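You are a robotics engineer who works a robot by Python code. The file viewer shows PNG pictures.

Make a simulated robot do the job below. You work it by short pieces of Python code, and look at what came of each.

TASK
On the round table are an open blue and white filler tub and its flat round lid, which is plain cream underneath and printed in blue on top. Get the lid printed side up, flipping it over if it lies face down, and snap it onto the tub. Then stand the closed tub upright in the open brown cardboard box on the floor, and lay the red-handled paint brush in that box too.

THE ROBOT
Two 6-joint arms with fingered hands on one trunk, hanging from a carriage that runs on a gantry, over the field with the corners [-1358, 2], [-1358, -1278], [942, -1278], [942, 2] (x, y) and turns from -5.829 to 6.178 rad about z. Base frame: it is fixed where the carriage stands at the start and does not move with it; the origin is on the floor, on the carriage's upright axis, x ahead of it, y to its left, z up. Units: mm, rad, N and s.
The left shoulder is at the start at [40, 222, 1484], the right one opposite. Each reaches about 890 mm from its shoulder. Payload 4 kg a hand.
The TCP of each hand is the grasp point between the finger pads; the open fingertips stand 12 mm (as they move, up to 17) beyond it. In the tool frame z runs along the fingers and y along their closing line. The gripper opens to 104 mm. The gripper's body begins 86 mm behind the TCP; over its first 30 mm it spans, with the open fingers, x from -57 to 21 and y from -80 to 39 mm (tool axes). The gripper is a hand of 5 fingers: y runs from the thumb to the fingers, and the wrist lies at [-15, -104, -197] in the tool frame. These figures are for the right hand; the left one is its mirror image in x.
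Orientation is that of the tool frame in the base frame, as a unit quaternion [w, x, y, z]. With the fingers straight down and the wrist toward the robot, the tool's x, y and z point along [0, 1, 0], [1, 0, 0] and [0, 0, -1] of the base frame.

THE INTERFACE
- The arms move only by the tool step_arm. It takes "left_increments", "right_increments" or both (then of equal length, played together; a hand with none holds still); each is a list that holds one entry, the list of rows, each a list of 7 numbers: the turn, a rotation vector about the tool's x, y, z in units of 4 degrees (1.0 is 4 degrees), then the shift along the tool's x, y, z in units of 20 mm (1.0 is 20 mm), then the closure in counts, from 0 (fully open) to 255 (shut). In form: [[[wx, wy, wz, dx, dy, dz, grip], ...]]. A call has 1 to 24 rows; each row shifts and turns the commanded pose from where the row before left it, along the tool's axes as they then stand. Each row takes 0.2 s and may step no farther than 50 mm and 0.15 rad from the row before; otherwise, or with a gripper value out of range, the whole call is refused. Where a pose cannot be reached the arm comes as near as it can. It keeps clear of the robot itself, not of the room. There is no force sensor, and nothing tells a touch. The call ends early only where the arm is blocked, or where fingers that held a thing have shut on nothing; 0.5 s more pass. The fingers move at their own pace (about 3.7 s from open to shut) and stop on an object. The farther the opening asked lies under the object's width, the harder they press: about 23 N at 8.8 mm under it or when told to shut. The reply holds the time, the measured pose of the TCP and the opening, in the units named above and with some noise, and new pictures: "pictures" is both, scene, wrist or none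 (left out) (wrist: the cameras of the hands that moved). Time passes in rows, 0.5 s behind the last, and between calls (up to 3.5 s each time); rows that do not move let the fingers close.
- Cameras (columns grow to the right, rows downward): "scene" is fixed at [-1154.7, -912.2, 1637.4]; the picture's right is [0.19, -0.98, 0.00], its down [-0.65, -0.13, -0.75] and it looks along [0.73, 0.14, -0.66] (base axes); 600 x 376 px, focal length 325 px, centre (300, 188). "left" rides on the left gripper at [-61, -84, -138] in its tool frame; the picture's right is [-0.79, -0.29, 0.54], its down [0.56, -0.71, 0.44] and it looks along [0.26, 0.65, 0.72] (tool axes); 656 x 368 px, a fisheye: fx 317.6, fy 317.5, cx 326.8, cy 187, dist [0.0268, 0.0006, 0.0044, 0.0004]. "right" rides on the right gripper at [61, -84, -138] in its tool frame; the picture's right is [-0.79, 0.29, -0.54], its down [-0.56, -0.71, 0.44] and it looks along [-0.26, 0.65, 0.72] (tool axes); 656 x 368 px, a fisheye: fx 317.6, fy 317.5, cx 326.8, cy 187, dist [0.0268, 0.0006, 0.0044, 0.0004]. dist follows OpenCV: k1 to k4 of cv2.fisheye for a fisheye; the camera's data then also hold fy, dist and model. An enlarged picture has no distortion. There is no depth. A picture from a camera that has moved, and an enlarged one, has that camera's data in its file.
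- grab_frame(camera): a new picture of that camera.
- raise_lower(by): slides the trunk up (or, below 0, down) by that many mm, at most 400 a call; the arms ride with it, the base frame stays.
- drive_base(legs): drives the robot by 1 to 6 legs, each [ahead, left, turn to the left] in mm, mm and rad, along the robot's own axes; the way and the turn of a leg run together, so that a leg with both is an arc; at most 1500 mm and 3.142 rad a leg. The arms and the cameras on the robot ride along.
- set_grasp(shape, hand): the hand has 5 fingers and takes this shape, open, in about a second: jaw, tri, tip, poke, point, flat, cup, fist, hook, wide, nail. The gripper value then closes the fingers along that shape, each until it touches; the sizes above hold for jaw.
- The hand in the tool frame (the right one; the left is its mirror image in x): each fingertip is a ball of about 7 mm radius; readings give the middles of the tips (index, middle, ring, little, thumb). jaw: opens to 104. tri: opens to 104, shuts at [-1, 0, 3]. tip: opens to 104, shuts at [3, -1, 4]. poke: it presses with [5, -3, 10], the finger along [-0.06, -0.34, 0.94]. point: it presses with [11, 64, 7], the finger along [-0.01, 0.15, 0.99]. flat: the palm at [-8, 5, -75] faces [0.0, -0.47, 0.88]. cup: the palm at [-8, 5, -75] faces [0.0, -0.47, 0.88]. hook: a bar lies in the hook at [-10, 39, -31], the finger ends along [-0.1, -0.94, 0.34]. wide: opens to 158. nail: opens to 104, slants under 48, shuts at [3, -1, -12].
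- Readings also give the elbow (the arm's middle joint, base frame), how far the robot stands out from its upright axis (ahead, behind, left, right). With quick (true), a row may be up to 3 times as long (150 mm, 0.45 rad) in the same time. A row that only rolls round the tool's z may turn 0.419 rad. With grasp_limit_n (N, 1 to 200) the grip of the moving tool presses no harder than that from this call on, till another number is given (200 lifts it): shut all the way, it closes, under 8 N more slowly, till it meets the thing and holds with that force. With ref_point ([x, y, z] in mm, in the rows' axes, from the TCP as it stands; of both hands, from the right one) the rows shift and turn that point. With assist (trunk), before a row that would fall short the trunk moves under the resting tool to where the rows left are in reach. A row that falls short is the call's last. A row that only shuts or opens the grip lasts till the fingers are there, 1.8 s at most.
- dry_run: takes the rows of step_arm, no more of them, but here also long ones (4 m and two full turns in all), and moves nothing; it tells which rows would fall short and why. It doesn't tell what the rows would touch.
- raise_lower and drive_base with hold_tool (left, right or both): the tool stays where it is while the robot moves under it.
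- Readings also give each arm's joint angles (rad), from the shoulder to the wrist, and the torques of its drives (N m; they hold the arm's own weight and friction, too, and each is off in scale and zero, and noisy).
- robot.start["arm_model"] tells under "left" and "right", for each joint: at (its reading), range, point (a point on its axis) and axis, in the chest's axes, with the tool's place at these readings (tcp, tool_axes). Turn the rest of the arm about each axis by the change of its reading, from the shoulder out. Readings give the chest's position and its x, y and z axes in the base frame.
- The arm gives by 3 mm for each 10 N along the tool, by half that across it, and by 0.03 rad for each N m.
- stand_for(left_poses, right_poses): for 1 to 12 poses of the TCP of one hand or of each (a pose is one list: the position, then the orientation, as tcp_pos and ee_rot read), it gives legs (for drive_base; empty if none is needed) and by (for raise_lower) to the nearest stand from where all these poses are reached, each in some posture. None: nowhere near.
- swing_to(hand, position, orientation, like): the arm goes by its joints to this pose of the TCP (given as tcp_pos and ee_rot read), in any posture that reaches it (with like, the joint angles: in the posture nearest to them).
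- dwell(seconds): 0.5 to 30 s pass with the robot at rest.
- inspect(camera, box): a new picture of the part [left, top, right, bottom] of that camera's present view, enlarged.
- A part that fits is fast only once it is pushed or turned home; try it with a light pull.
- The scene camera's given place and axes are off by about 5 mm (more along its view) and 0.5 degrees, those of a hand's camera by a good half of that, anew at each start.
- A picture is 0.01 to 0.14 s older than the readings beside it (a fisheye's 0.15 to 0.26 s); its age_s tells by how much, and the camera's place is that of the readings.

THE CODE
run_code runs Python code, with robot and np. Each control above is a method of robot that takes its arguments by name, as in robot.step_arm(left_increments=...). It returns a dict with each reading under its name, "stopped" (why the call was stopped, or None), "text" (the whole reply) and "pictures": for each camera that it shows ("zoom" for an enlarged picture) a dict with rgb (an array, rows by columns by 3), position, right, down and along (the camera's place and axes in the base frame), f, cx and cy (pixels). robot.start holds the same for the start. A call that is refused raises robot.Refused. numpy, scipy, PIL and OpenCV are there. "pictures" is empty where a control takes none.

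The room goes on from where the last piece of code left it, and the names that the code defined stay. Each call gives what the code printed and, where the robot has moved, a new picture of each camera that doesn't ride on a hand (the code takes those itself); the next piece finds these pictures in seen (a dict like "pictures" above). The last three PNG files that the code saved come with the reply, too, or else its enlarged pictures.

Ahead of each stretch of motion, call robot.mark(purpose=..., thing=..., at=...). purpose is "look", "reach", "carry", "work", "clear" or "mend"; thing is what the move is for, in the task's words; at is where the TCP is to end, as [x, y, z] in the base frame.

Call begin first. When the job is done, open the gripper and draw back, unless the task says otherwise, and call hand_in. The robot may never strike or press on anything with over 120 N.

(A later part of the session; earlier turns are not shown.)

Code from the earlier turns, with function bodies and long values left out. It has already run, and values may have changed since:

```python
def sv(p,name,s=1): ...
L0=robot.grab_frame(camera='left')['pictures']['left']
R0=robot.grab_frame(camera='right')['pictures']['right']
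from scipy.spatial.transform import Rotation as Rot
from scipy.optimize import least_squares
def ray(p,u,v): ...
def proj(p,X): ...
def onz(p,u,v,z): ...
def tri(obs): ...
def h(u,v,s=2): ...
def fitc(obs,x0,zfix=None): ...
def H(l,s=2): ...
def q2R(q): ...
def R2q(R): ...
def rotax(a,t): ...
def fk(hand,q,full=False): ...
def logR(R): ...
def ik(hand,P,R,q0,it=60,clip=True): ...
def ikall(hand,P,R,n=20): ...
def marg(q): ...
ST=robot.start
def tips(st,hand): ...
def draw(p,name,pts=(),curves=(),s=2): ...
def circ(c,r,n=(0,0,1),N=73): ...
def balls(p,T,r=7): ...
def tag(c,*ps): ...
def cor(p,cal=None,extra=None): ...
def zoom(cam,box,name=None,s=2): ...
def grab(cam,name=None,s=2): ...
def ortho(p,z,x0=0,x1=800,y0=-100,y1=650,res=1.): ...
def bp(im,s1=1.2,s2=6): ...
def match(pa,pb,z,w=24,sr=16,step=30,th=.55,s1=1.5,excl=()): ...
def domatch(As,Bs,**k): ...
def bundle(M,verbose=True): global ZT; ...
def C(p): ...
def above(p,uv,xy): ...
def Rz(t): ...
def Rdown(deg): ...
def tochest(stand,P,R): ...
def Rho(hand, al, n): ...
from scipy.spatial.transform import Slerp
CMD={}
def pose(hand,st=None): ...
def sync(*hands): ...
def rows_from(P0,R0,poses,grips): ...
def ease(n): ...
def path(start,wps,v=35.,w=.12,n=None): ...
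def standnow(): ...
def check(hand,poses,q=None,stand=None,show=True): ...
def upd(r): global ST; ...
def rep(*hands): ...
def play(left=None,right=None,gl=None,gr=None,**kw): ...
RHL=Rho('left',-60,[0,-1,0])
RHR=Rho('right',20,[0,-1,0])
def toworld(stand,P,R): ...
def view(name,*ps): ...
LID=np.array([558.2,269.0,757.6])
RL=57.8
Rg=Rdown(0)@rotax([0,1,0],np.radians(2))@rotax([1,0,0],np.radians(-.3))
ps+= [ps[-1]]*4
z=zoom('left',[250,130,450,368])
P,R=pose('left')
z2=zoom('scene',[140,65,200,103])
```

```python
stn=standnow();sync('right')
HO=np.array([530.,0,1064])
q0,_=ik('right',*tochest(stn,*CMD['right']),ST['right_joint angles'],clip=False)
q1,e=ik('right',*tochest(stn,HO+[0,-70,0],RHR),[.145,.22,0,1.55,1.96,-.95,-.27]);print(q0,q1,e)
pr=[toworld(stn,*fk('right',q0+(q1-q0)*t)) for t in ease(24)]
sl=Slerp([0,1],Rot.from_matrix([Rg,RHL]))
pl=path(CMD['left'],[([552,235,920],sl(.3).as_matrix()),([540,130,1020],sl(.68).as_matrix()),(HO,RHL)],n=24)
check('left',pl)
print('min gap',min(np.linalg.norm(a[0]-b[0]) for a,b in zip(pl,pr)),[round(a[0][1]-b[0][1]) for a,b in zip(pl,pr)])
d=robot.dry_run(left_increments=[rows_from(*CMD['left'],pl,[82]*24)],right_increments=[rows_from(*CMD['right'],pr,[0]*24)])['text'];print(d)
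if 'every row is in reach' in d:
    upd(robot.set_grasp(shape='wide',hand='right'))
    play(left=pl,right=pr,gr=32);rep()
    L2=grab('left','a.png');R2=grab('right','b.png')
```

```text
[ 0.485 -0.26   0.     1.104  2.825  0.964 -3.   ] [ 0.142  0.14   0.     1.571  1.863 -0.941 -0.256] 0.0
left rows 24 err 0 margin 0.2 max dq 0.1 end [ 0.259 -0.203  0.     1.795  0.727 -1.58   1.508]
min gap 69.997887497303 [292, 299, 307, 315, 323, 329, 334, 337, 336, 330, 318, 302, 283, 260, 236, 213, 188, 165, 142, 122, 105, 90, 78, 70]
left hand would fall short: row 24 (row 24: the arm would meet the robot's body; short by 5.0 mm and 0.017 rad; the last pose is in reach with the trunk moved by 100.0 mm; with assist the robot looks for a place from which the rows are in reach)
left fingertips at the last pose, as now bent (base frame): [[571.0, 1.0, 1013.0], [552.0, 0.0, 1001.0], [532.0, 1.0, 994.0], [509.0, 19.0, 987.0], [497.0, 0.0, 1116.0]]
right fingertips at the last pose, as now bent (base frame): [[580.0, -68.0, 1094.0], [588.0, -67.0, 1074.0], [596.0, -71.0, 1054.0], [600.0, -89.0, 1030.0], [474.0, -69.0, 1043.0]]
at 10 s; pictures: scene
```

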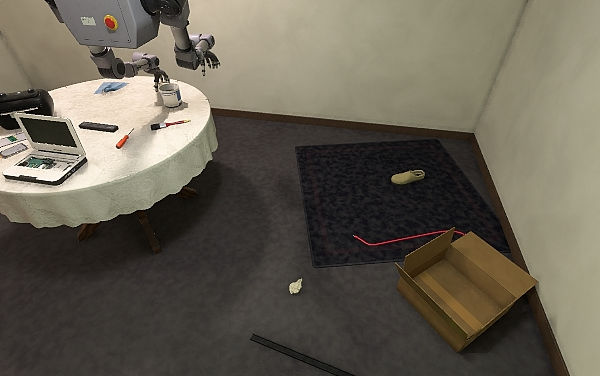

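```python
def plan_ho(HO,aL,aR,n=24,gap=70):
    RHL=Rho('left',aL,[0,-1,0]);RHR=Rho('right',aR,[0,-1,0]);HO=np.array(HO,float)
    q1,e=ik('right',*tochest(stn,HO+[0,-gap,0],RHR),[.145,.22,0,1.55,1.96,-.95,-.27])
    pr=[toworld(stn,*fk('right',q0+(q1-q0)*t)) for t in ease(n)]
    sl=Slerp([0,1],Rot.from_matrix([Rg,RHL]))
    pl=path(CMD['left'],[([556,238,920],sl(.3).as_matrix()),([(HO[0]*2+558)/3,130+HO[1]/2,HO[2]-44],sl(.68).as_matrix()),(HO,RHL)],n=n)
    return pl,pr,RHL,RHR
for HOc,aL,aR in (([530,25,1064],-60,20),([570,25,1074],-60,20),([570,35,1074],-55,25),([600,25,1094],-55,25)):
    pl,pr,A,B=plan_ho(HOc,aL,aR,20)
    pr+=path(pr[-1],[(np.array(HOc)+[0,-4,0],B)],n=4);pl+=[pl[-1]]*4
    print(HOc,aL,aR,check('left',pl,show=False)[-1],ik('right',*tochest(stn,*pr[-1]),[.145,.22,0,1.55,1.96,-.95,-.27]))
    print(robot.dry_run(left_increments=[rows_from(*CMD['left'],pl,[82]*24)],right_increments=[rows_from(*CMD['right'],pr,[0]*24)])['text'].split('left fingertips')[0])
```

```text
[530, 25, 1064] -60 20 [ 0.257 -0.122  0.     1.81   0.806 -1.576  1.53 ] (array([ 0.141, -0.105,  0.   ,  1.578,  1.614, -0.941, -0.25 ]), 0.0)
every row is in reach

[570, 25, 1074] -60 20 [ 0.376 -0.107  0.     1.67   0.819 -1.55   1.526] (array([ 0.264, -0.095,  0.   ,  1.45 ,  1.631, -0.93 , -0.258]), 0.0)
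every row is in reach

[570, 35, 1074] -55 25 [ 0.351 -0.078  0.     1.691  0.852 -1.495  1.453] (array([ 0.286, -0.101,  0.   ,  1.39 ,  1.714, -0.948, -0.412]), 0.0)
every row is in reach

[600, 25, 1094] -55 25 [ 0.453 -0.1    0.     1.599  0.829 -1.495  1.465] (array([ 0.375, -0.077,  0.   ,  1.327,  1.721, -0.941, -0.38 ]), 0.0)
every row is in reach
at 10 s; pictures: scene
```

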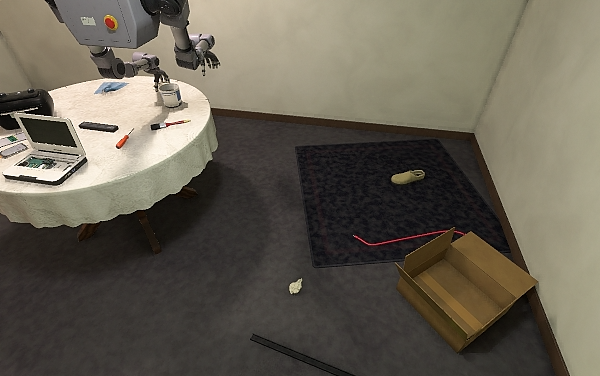

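```python
HO=np.array([570.,25,1074])
pl,pr,RHL,RHR=plan_ho(HO,-60,20,24,gap=55)
print([round(a[0][1]-b[0][1]) for a,b in zip(pl,pr)])
robot.mark(purpose='carry',thing='lid',at=HO.tolist())
upd(robot.set_grasp(shape='wide',hand='right'))
play(left=pl,right=pr,gr=36);rep()
L2=grab('left','a.png');R2=grab('right','b.png')
zs2=zoom('scene',[150,0,230,70],'c.png')
```

```text
[291, 296, 303, 309, 314, 318, 321, 321, 317, 309, 296, 279, 259, 236, 212, 189, 166, 143, 122, 103, 87, 73, 63, 55]
left [ 568.2   24.4 1070.2] dP [-1.8 -0.6 -3.8] dR [-0.005  0.004 -0.   ] open 115.7 
  tips [[-12.1, 63.7, -1.2], [9.8, 64.7, -0.5], [30.7, 60.9, -1.2], [54.7, 55.6, -18.0], [1.1, -61.0, 0.0]] 
  q [0.37, -0.112, 0.0, 1.674, 0.81, -1.55, 1.52] tq [13.99, -2.98, 0.18, 7.63, 0.45, 0.68, -0.06]
right [ 568.8  -31.  1072.4] dP [-1.2 -1.  -1.6] dR [ 0.    -0.002 -0.001] open 134.8 
  tips [[13.7, 74.3, -7.2], [-10.2, 74.7, -6.5], [-32.8, 74.7, -9.5], [-57.5, 66.8, -26.9], [0.2, -75.1, -5.9]] 
  q [0.262, 0.033, 0.0, 1.454, 1.754, -0.946, -0.253] tq [14.16, -1.65, -0.71, 8.06, 1.03, -0.09, -0.45]
at 16 s; pictures: scene, a.png, b.png, c.png
```

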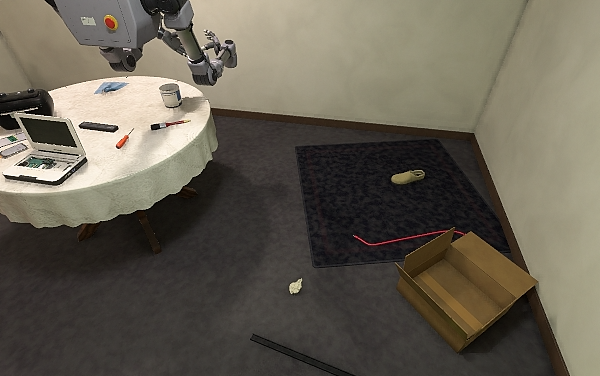

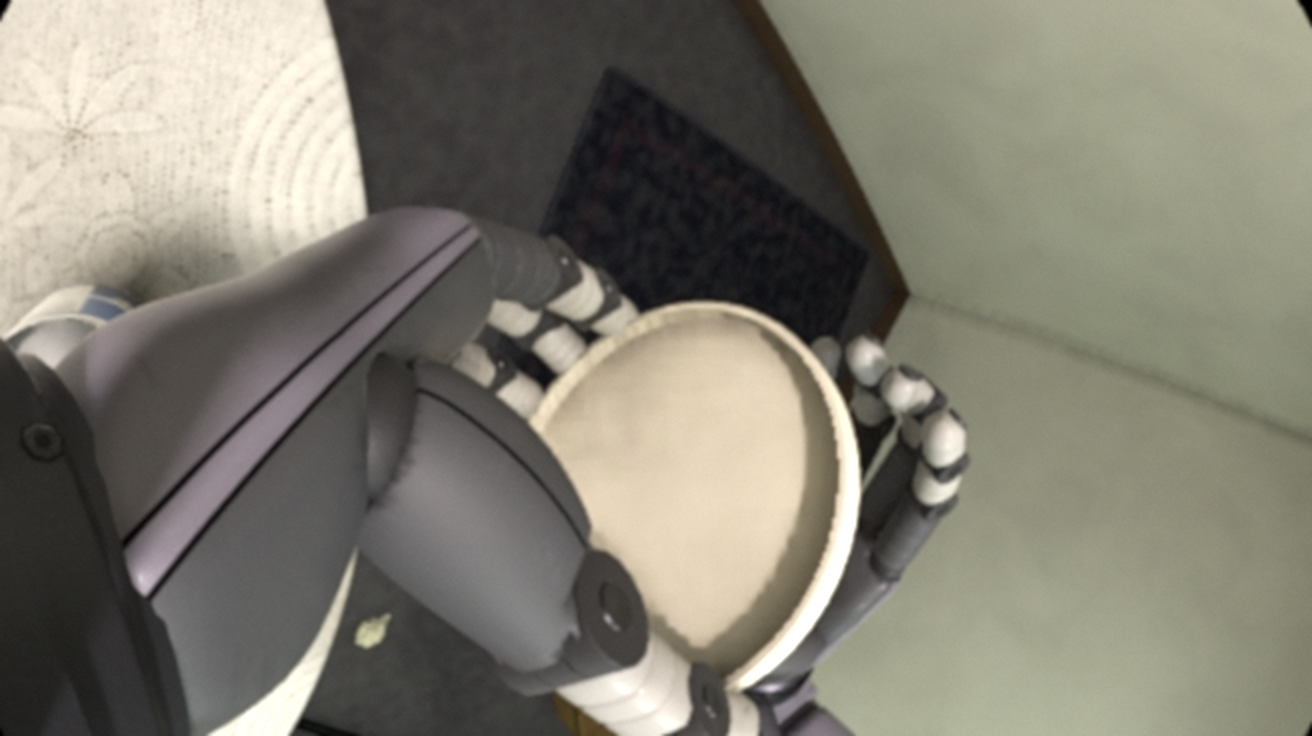

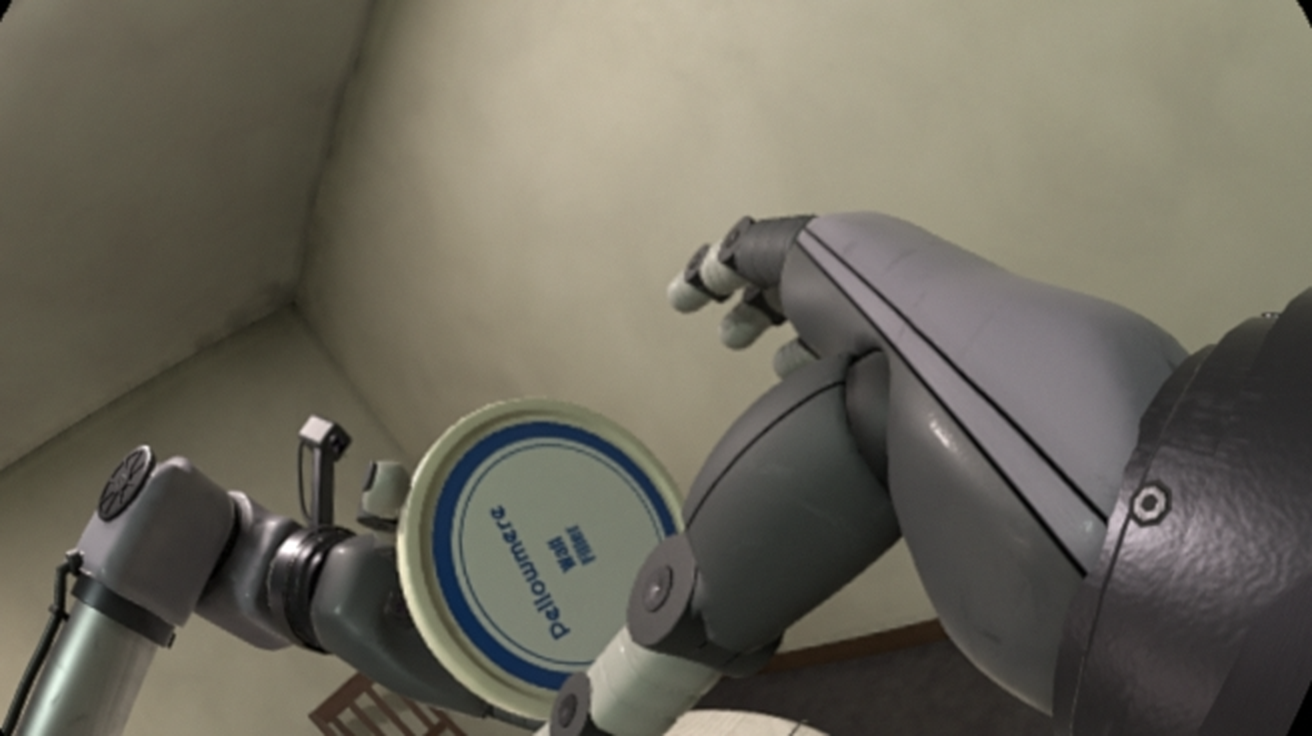

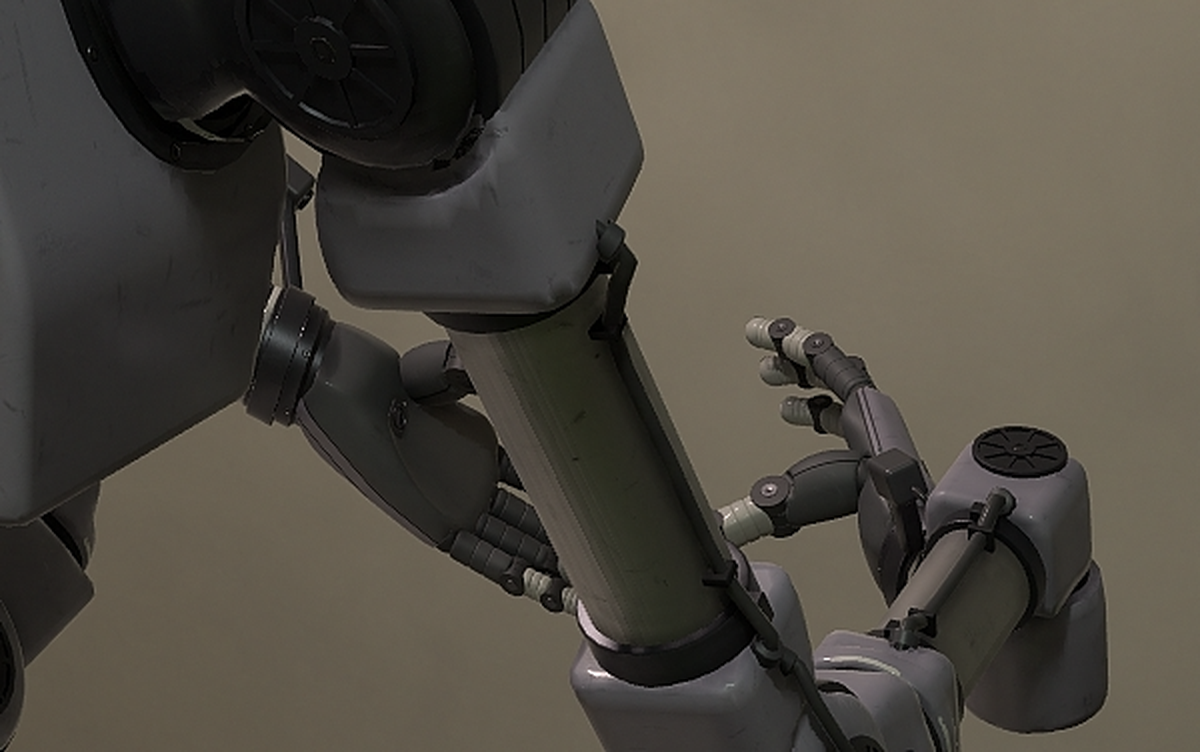

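```python
zl2=zoom('left',[260,130,500,368]);zr2=zoom('right',[180,180,368,368])
P,R=pose('left')
nl=R@Rg.T@np.array([0,0,-1.])   # toward the printed side
cl=P+R@np.array([-.8,3.0,0.])
print(cl,nl)
draw(C(zl2),'a.png',[tips(ST,'right')],[circ(cl,RL,nl),circ(cl+8*nl,RL,nl)])
draw(C(zr2),'b.png',[tips(ST,'left')],[circ(cl,RL,nl),circ(cl+8*nl,RL,nl)])
```

```text
[ 570.393   24.411 1068.002] [ 0.026 -1.     0.016]
at 16 s; pictures: a.png, b.png
```

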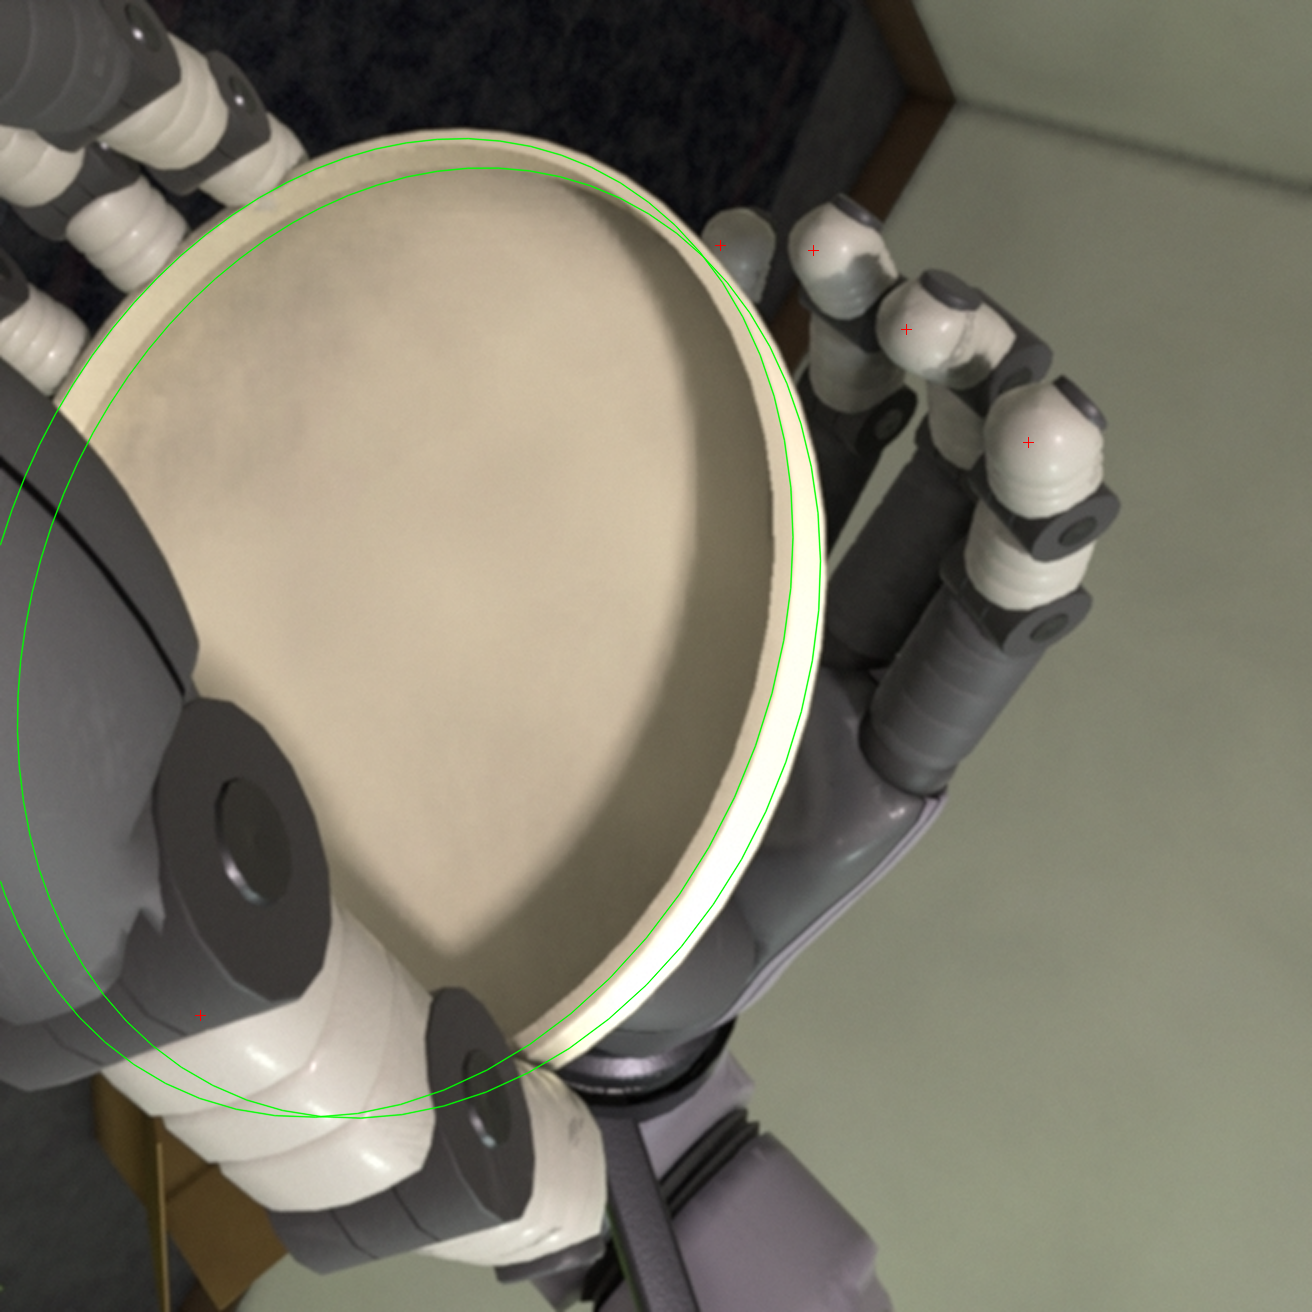

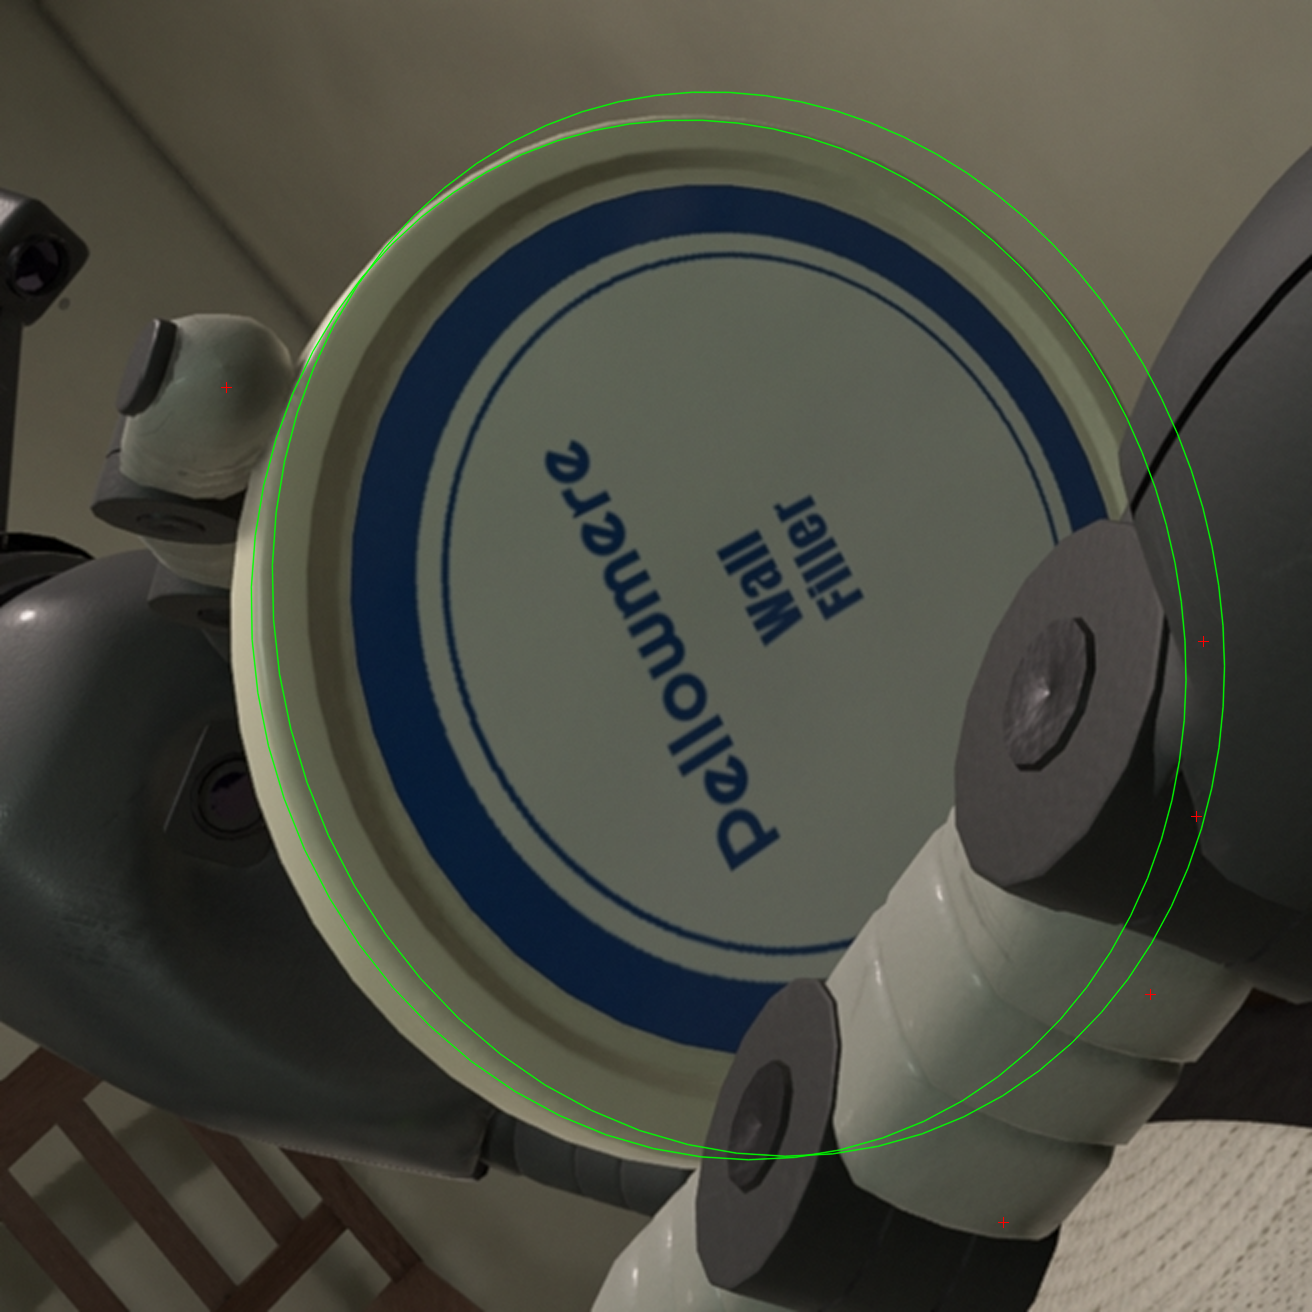

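```python
from scipy.ndimage import map_coordinates
def onplane(p,uvs,c,n):
    out=[]
    for u,v in uvs:
        o,d=ray(p,u,v);out.append(o+d*((c-o)@n)/(d@n))
    return np.array(out)
def blue_edges(p,c,n,r0=30,r1=58):
    im=p['rgb'].astype(float);b=(im[...,2]-im[...,0])/(im.sum(2)+15);g=im[...,0]
    E=circ([0,0,0],1,n,121)[:-1];rs=np.arange(r0,r1,.1);outer=[];inner=[]
    for e in E:
        uv=proj(p,c+rs[:,None]*e)
        if uv.min()<2 or uv[:,0].max()>im.shape[1]-2 or uv[:,1].max()>im.shape[0]-2:continue
        v=map_coordinates(b,[uv[:,1]-.5,uv[:,0]-.5],order=1);gg=map_coordinates(g,[uv[:,1]-.5,uv[:,0]-.5],order=1)
        m=np.r_[0,(v>.17).astype(int),0];s=np.where(np.diff(m)==1)[0];t=np.where(np.diff(m)==-1)[0]
        if len(s)==0:continue
        k=np.argmax(t-s);s,t=s[k],t[k]
        if not(45<t-s<85) or s<16 or t>len(rs)-17:continue
        lo=np.median(gg[s:t]);hi1=gg[s-15];hi2=gg[t+15]
        if min(hi1,hi2)<lo*2.5 or v[s-15]>0 or v[t+15]>0:continue
        i=s+10-np.argmax(gg[s+10::-1]>(lo+hi1)/2);j=t-10+np.argmax(gg[t-10:]>(lo+hi2)/2)
        inner.append(uv[i]);outer.append(uv[j])
    return outer,inner
def fitlid(sets,c0,n0,free=None):
    # sets: (pic,pts,radius or name,offset along n)
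    free=free or {};names=list(free)
    a=np.cross(n0,[1,0,0] if abs(n0[0])<.9 else [0,1,0]);a/=np.linalg.norm(a);b=np.cross(n0,a)
    def un(x):
        n=n0+a*x[3]+b*x[4];return x[:3],n/np.linalg.norm(n),dict(zip(names,x[5:]))
    def res(x):
        c,n,f=un(x);r=[]
        for p,pts,rad,off in sets:
            rad=f.get(rad,rad);off=f.get(off,off)
            r+=list(np.linalg.norm(onplane(p,pts,c+off*n,n)-c-off*n,axis=1)-rad)
        return np.array(r)
    s=least_squares(res,np.r_[c0,0,0,[free[k] for k in names]],loss='soft_l1',f_scale=.3)
    r=res(s.x);return (*un(s.x),np.median(np.abs(r)),len(r))
p=C(zr2);bo,bi=blue_edges(p,cl+6*nl,nl)
sk=H([(231,620),(240,520),(262,450),(243,740),(275,840),(325,935),(400,1030),(500,1110),(600,1153),(680,1168),(330,305),(420,208)])
tp=H([(700,114),(800,131),(900,172),(1000,248),(1070,328),(1115,400)])
print(len(bo))
cR,nR,f,e,k=fitlid([(p,sk,RL,.3),(p,tp,RL,8),(p,bo,'ro','hb'),(p,bi,'ri','hb')],cl,nl,dict(ro=48,ri=42,hb=6.5));print(cR,nR,f,e)
pL=C(zl2)
skL=H([(62,395),(130,300),(200,235),(310,162),(400,133),(470,129),(560,147),(640,195),(790,480),(791,600),(770,720),(720,840),(650,940),(560,1025)])
tpL=H([(800,400),(822,500),(826,600),(805,730),(760,850),(690,955),(600,1043)])
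print(fitlid([(pL,skL,RL,.3),(pL,tpL,RL,8)],cl,nl))
draw(p,'b.png',[],[circ(cR,RL,nR),circ(cR+8*nR,RL,nR),circ(cR+f['hb']*nR,f['ro'],nR)])
print(zr2['position'],R2['position'],pose('right')[0]+pose('right')[1]@[61,-84,-138]);print(zl2['position'],pose('left')[0]+pose('left')[1]@[-61,-84,-138])
```

```text
83
[ 569.29    30.321 1067.921] [ 0.044 -0.999  0.01 ] {'ro': np.float64(48.439410014431175), 'ri': np.float64(41.89550791536766), 'hb': np.float64(7.949864759196797)} 0.03819894195300577
(array([ 569.986,   28.166, 1070.395]), array([ 0.042, -0.999,  0.032]), {}, np.float64(0.16660660387096016), 21)
[ 469.9 -167.  1101.7] [ 469.9 -167.  1101.7] [ 468.937 -168.909 1101.201]
[ 579.   162.7 1175.2] [ 579.205  161.744 1174.299]
at 16 s; pictures: b.png
```

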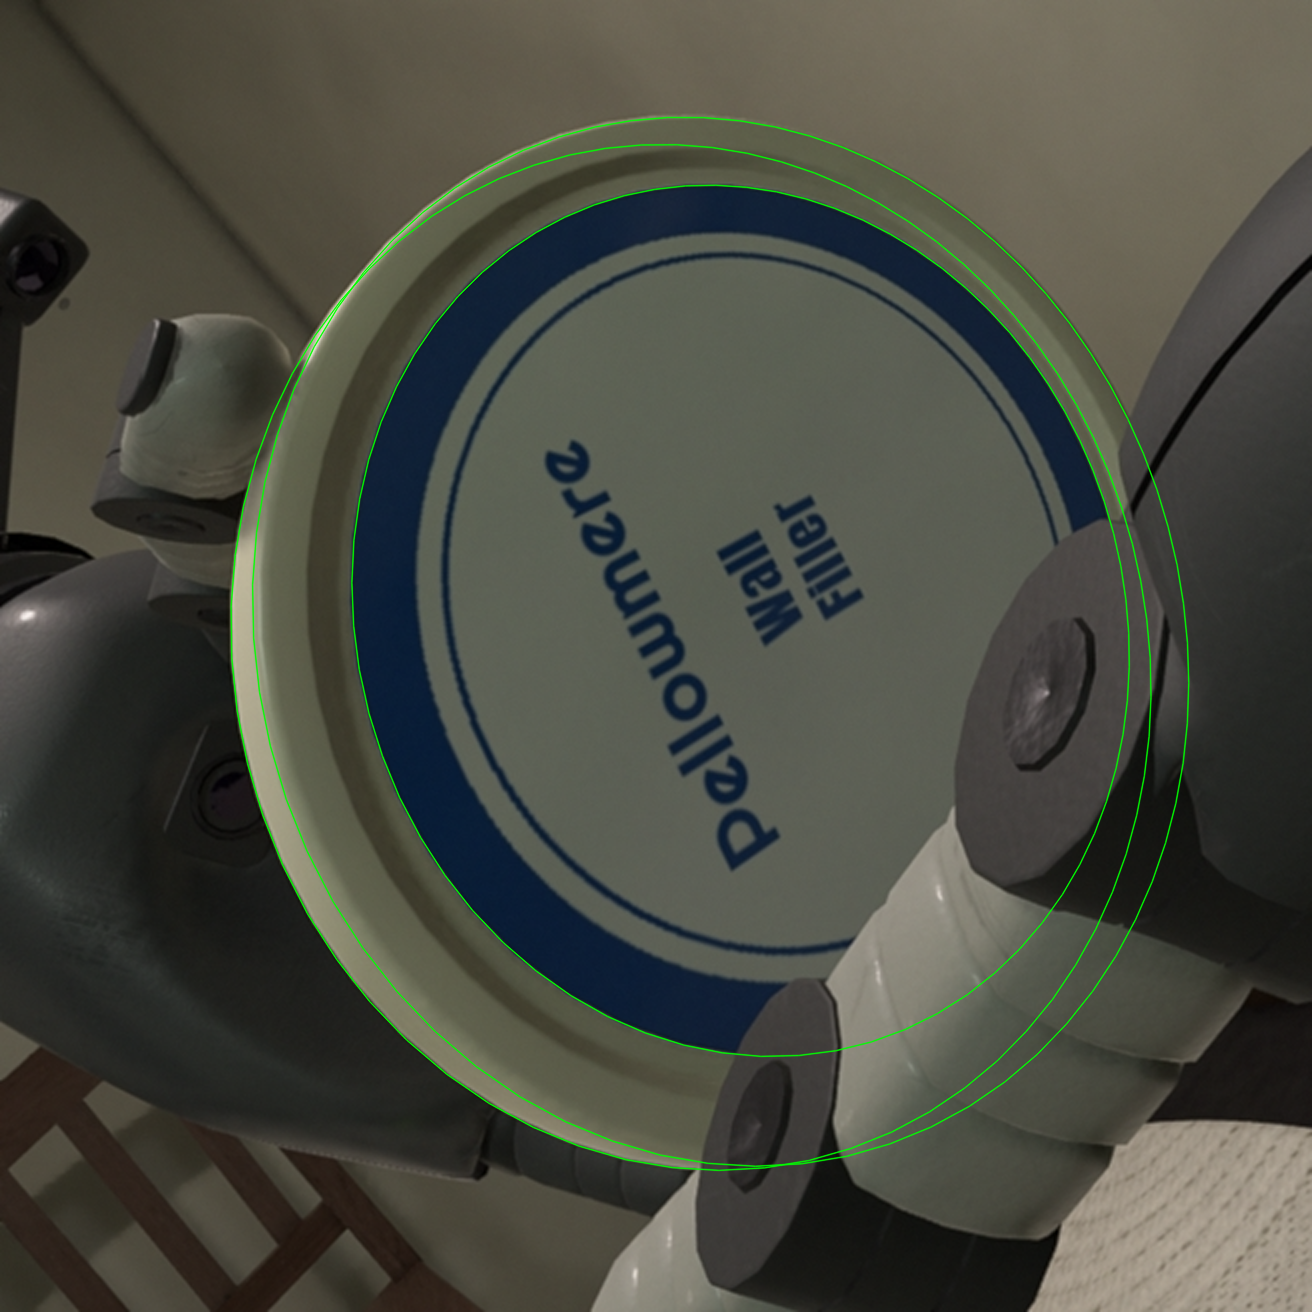

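```python
CAMT={}
for hd,p0 in (('left',L0),('right',R0)):
    CAMT[hd]=(np.array([61 if hd=='right' else -61,-84,-138.]),Rdown(0).T@np.c_[p0['right'],p0['down'],p0['along']])
print(CAMT['right'][1],pose('right')[1].T@np.c_[R2['right'],R2['down'],R2['along']])
def toolof(p):
    t,B=CAMT[p['cam']];R=np.c_[p['right'],p['down'],p['along']]@B.T;U,_,V=np.linalg.svd(R);R=U@V
    return p['position']-R@t,R
Pt,Rt=toolof(zr2)
mid_t=Rt.T@(cR+4.2*nR-Pt);n_t=-Rt.T@nR;print(mid_t,n_t)
def align(a,b):
    a=np.array(a,float);b=np.array(b,float);v=np.cross(a,b);s=np.linalg.norm(v)
    return np.eye(3) if s<1e-9 else rotax(v,np.arctan2(s,a@b))
sync('right');P,R=CMD['right']
Rn=R@align([0,0,1],n_t);Pn=P+R@mid_t-Rn@np.array([1,1.5,0.3])
robot.mark(purpose='reach',thing='lid',at=Pn.tolist())
ps=path(CMD['right'],[(Pn-Rn[:,2]*25,Rn),(Pn,Rn)],n=7);check('right',ps)
play(right=ps);rep()
zl3=zoom('left',[260,130,500,368]);zr3=zoom('right',[180,130,420,368])
draw(C(zl3),'a.png',[tips(ST,'right')]);draw(C(zr3),'b.png',[tips(ST,'right')],[circ(cR,RL,nR),circ(cR+8*nR,RL,nR)])
```

```text
[[-0.787 -0.559 -0.26 ]
 [ 0.288 -0.706  0.646]
 [-0.545  0.434  0.718]] [[-0.789 -0.557 -0.257]
 [ 0.288 -0.707  0.646]
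 [-0.542  0.436  0.718]]
[-5.082 -1.891 54.982] [ 0.004 -0.044  0.999]
right rows 7 err 0 margin 0.32 max dq 0.02 end [ 0.287 -0.086  0.     1.399  1.647 -0.974 -0.284]
left [ 568.1   24.4 1070.6] dP [-1.9 -0.6 -3.4] dR [-0.005  0.001  0.003] open 115.7 
  tips [[-12.1, 63.7, -1.2], [9.8, 64.7, -0.5], [30.7, 60.9, -1.2], [54.7, 55.6, -18.0], [-0.6, -62.0, 0.7]] 
  q [0.37, -0.112, 0.0, 1.676, 0.81, -1.55, 1.522] tq [14.44, -2.62, 0.1, 7.31, 0.38, 0.76, -0.08]
right [ 569.2   24.  1066.2] dP [1.469 0.393 0.779] dR [-0.005  0.005 -0.004] open 134.8 
  tips [[13.7, 74.3, -7.2], [-10.2, 74.7, -6.5], [-32.8, 74.7, -9.5], [-57.5, 66.8, -26.9], [0.2, -75.1, -5.9]] 
  q [0.288, -0.087, 0.0, 1.398, 1.655, -0.97, -0.288] tq [14.17, -3.71, -0.53, 7.98, 0.91, -0.11, -0.34]
at 18 s; pictures: scene, a.png, b.png
```

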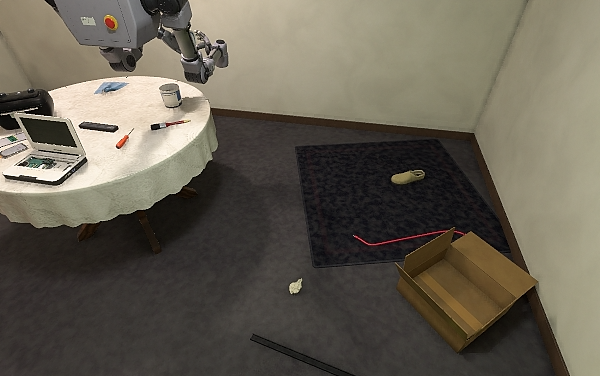

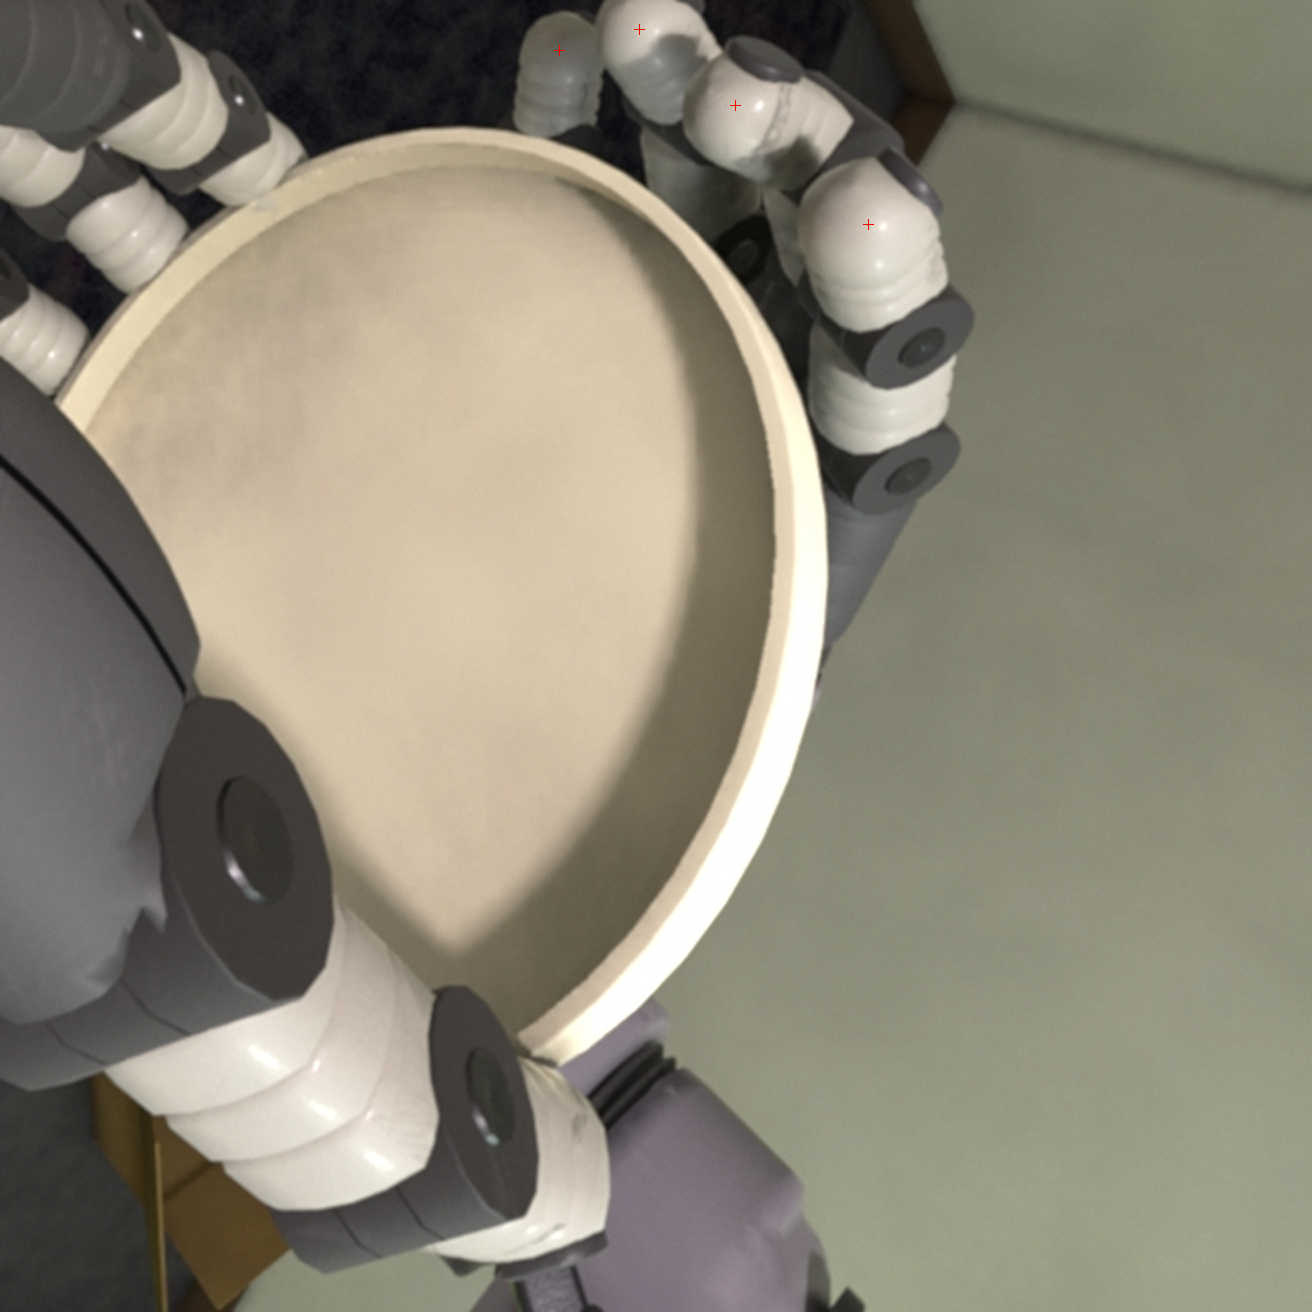

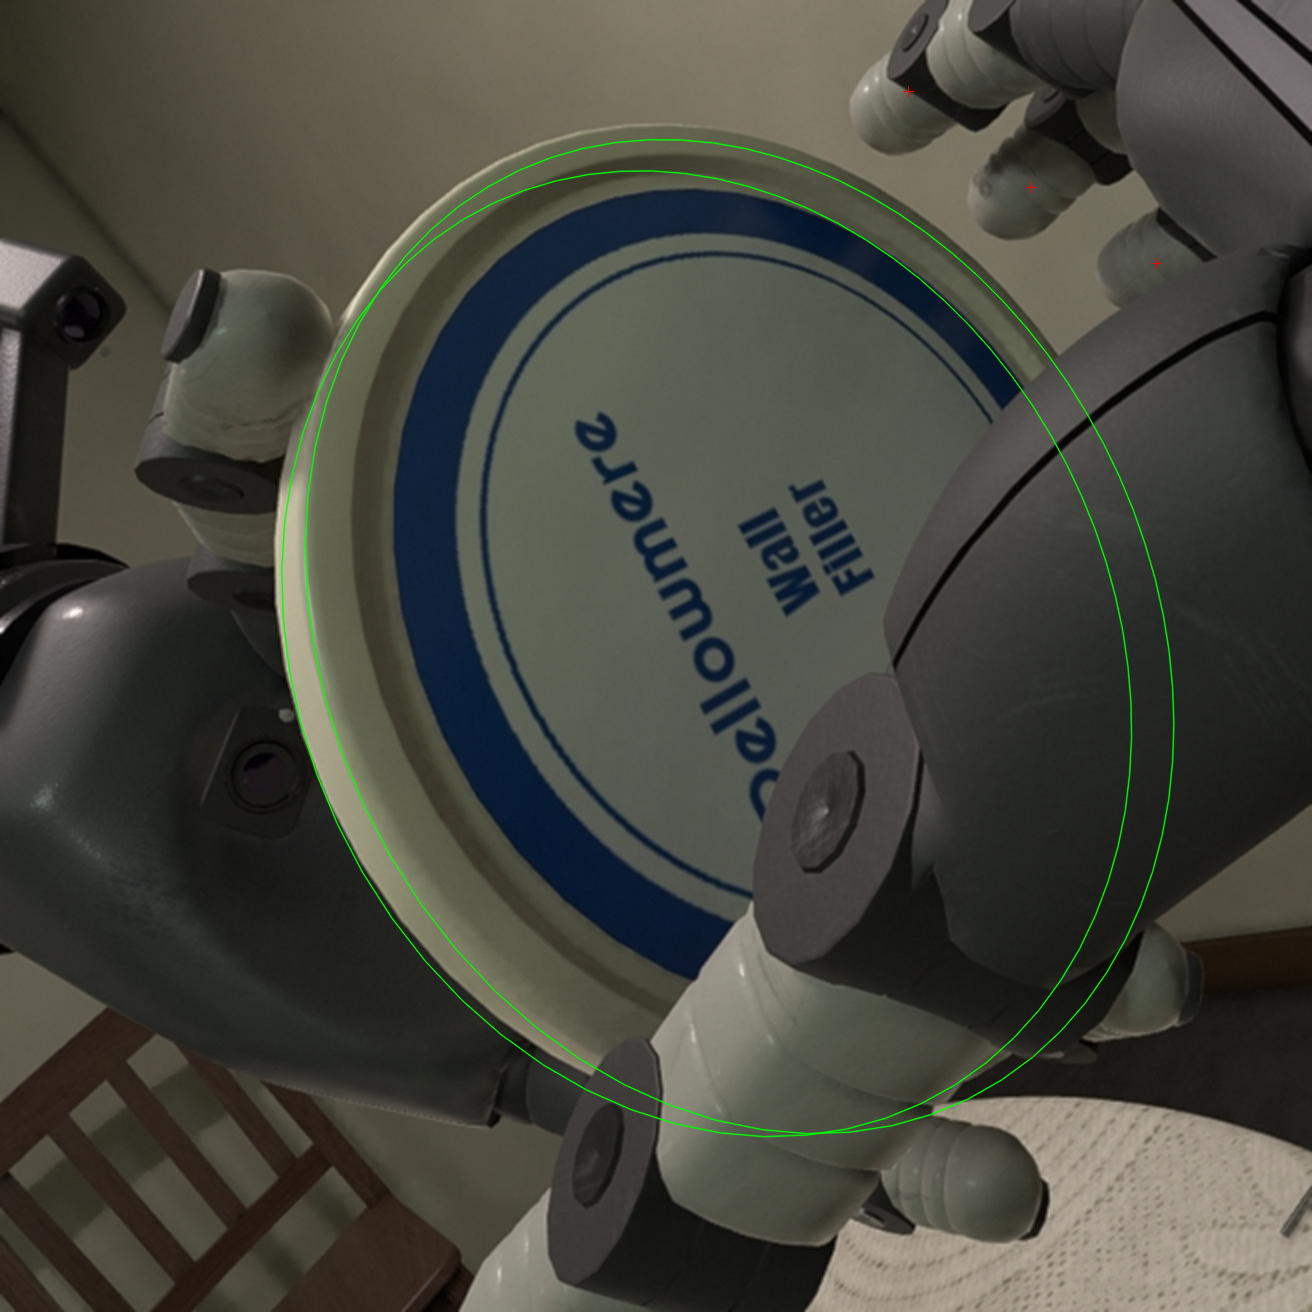

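```python
RO,RI,HB=48.44,41.9,7.95
def lid_in(pic,c0,n0):
    p=C(pic)
    for k in range(2):
        bo,bi=blue_edges(p,c0+HB*n0,n0)
        c0,n0,_,e,n=fitlid([(p,bo,RO,HB),(p,bi,RI,HB)],c0,n0)
    return c0,n0,e,n
c3,n3,e,n=lid_in(zr3,cR,nR);Pt,Rt=toolof(zr3)
print(c3,n3,e,n,'mid in tool',Rt.T@(c3+4.2*n3-Pt),-Rt.T@n3,Pt)
cL,nL,*_=fitlid([(C(zl3),skL,RL,.3),(C(zl3),tpL,RL,8)],cl,nl);print(cL,nL,Rt.T@(cL+4.2*nL-Pt),toolof(zl3)[0])
print(robot.grab_frame(camera='right')['text'])
```

```text
[ 569.726   29.818 1069.659] [ 0.041 -0.999  0.015] 0.03131344567418637 142 mid in tool [ 0.767  2.243 -0.672] [-0.009 -0.005  1.   ] [ 568.035   26.212 1068.226]
[ 569.843   28.112 1070.669] [ 0.042 -0.999  0.033] [ 1.758  2.661 -2.385] [ 568.344   25.289 1071.354]
taken
at 18 s; pictures: none, as the robot has not moved
```

```python
play(right=[CMD['right']]*5,gr=[50,62,74,83,83],grasp_limit_n=14);rep()
zl4=zoom('left',[260,130,500,368],'a.png');zr4=zoom('right',[180,130,420,368],'b.png')
c4,n4,e,n=lid_in(zr4,c3,n3);Pt,Rt=toolof(zr4)
print(c4,n4,e,n,'mid in tool',Rt.T@(c4+4.2*n4-Pt),-Rt.T@n4,Pt)
```

```text
left [ 569.3   26.3 1072.7] dP [-0.7  1.3 -1.3] dR [-0.006  0.     0.004] open 115.5 
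  tips [[-12.1, 63.7, -1.2], [9.8, 64.7, -0.5], [30.7, 60.9, -1.2], [54.7, 55.6, -18.0], [-0.6, -62.0, 0.7]] 
  q [0.37, -0.11, 0.0, 1.676, 0.812, -1.548, 1.52] tq [14.61, -4.07, 0.08, 7.13, 0.78, 0.55, -0.13]
right [ 568.5   23.  1066. ] dP [ 0.769 -0.607  0.579] dR [-0.007  0.006 -0.001] open 114.8 
  tips [[12.1, 66.4, -1.0], [-9.5, 66.7, 0.4], [-30.5, 59.8, -0.2], [-55.0, 54.4, -17.8], [-0.2, -59.4, 0.1]] 
  q [0.286, -0.086, 0.0, 1.4, 1.655, -0.97, -0.284] tq [14.15, -5.22, -0.54, 8.46, 0.77, 0.01, -0.41]
[ 569.688   29.524 1069.744] [ 0.064 -0.998  0.029] 0.028293642204271663 144 mid in tool [0.562 2.421 1.232] [-0.015 -0.032  0.999] [ 567.924   24.016 1068.511]
at 20 s; pictures: scene, a.png, b.png
```

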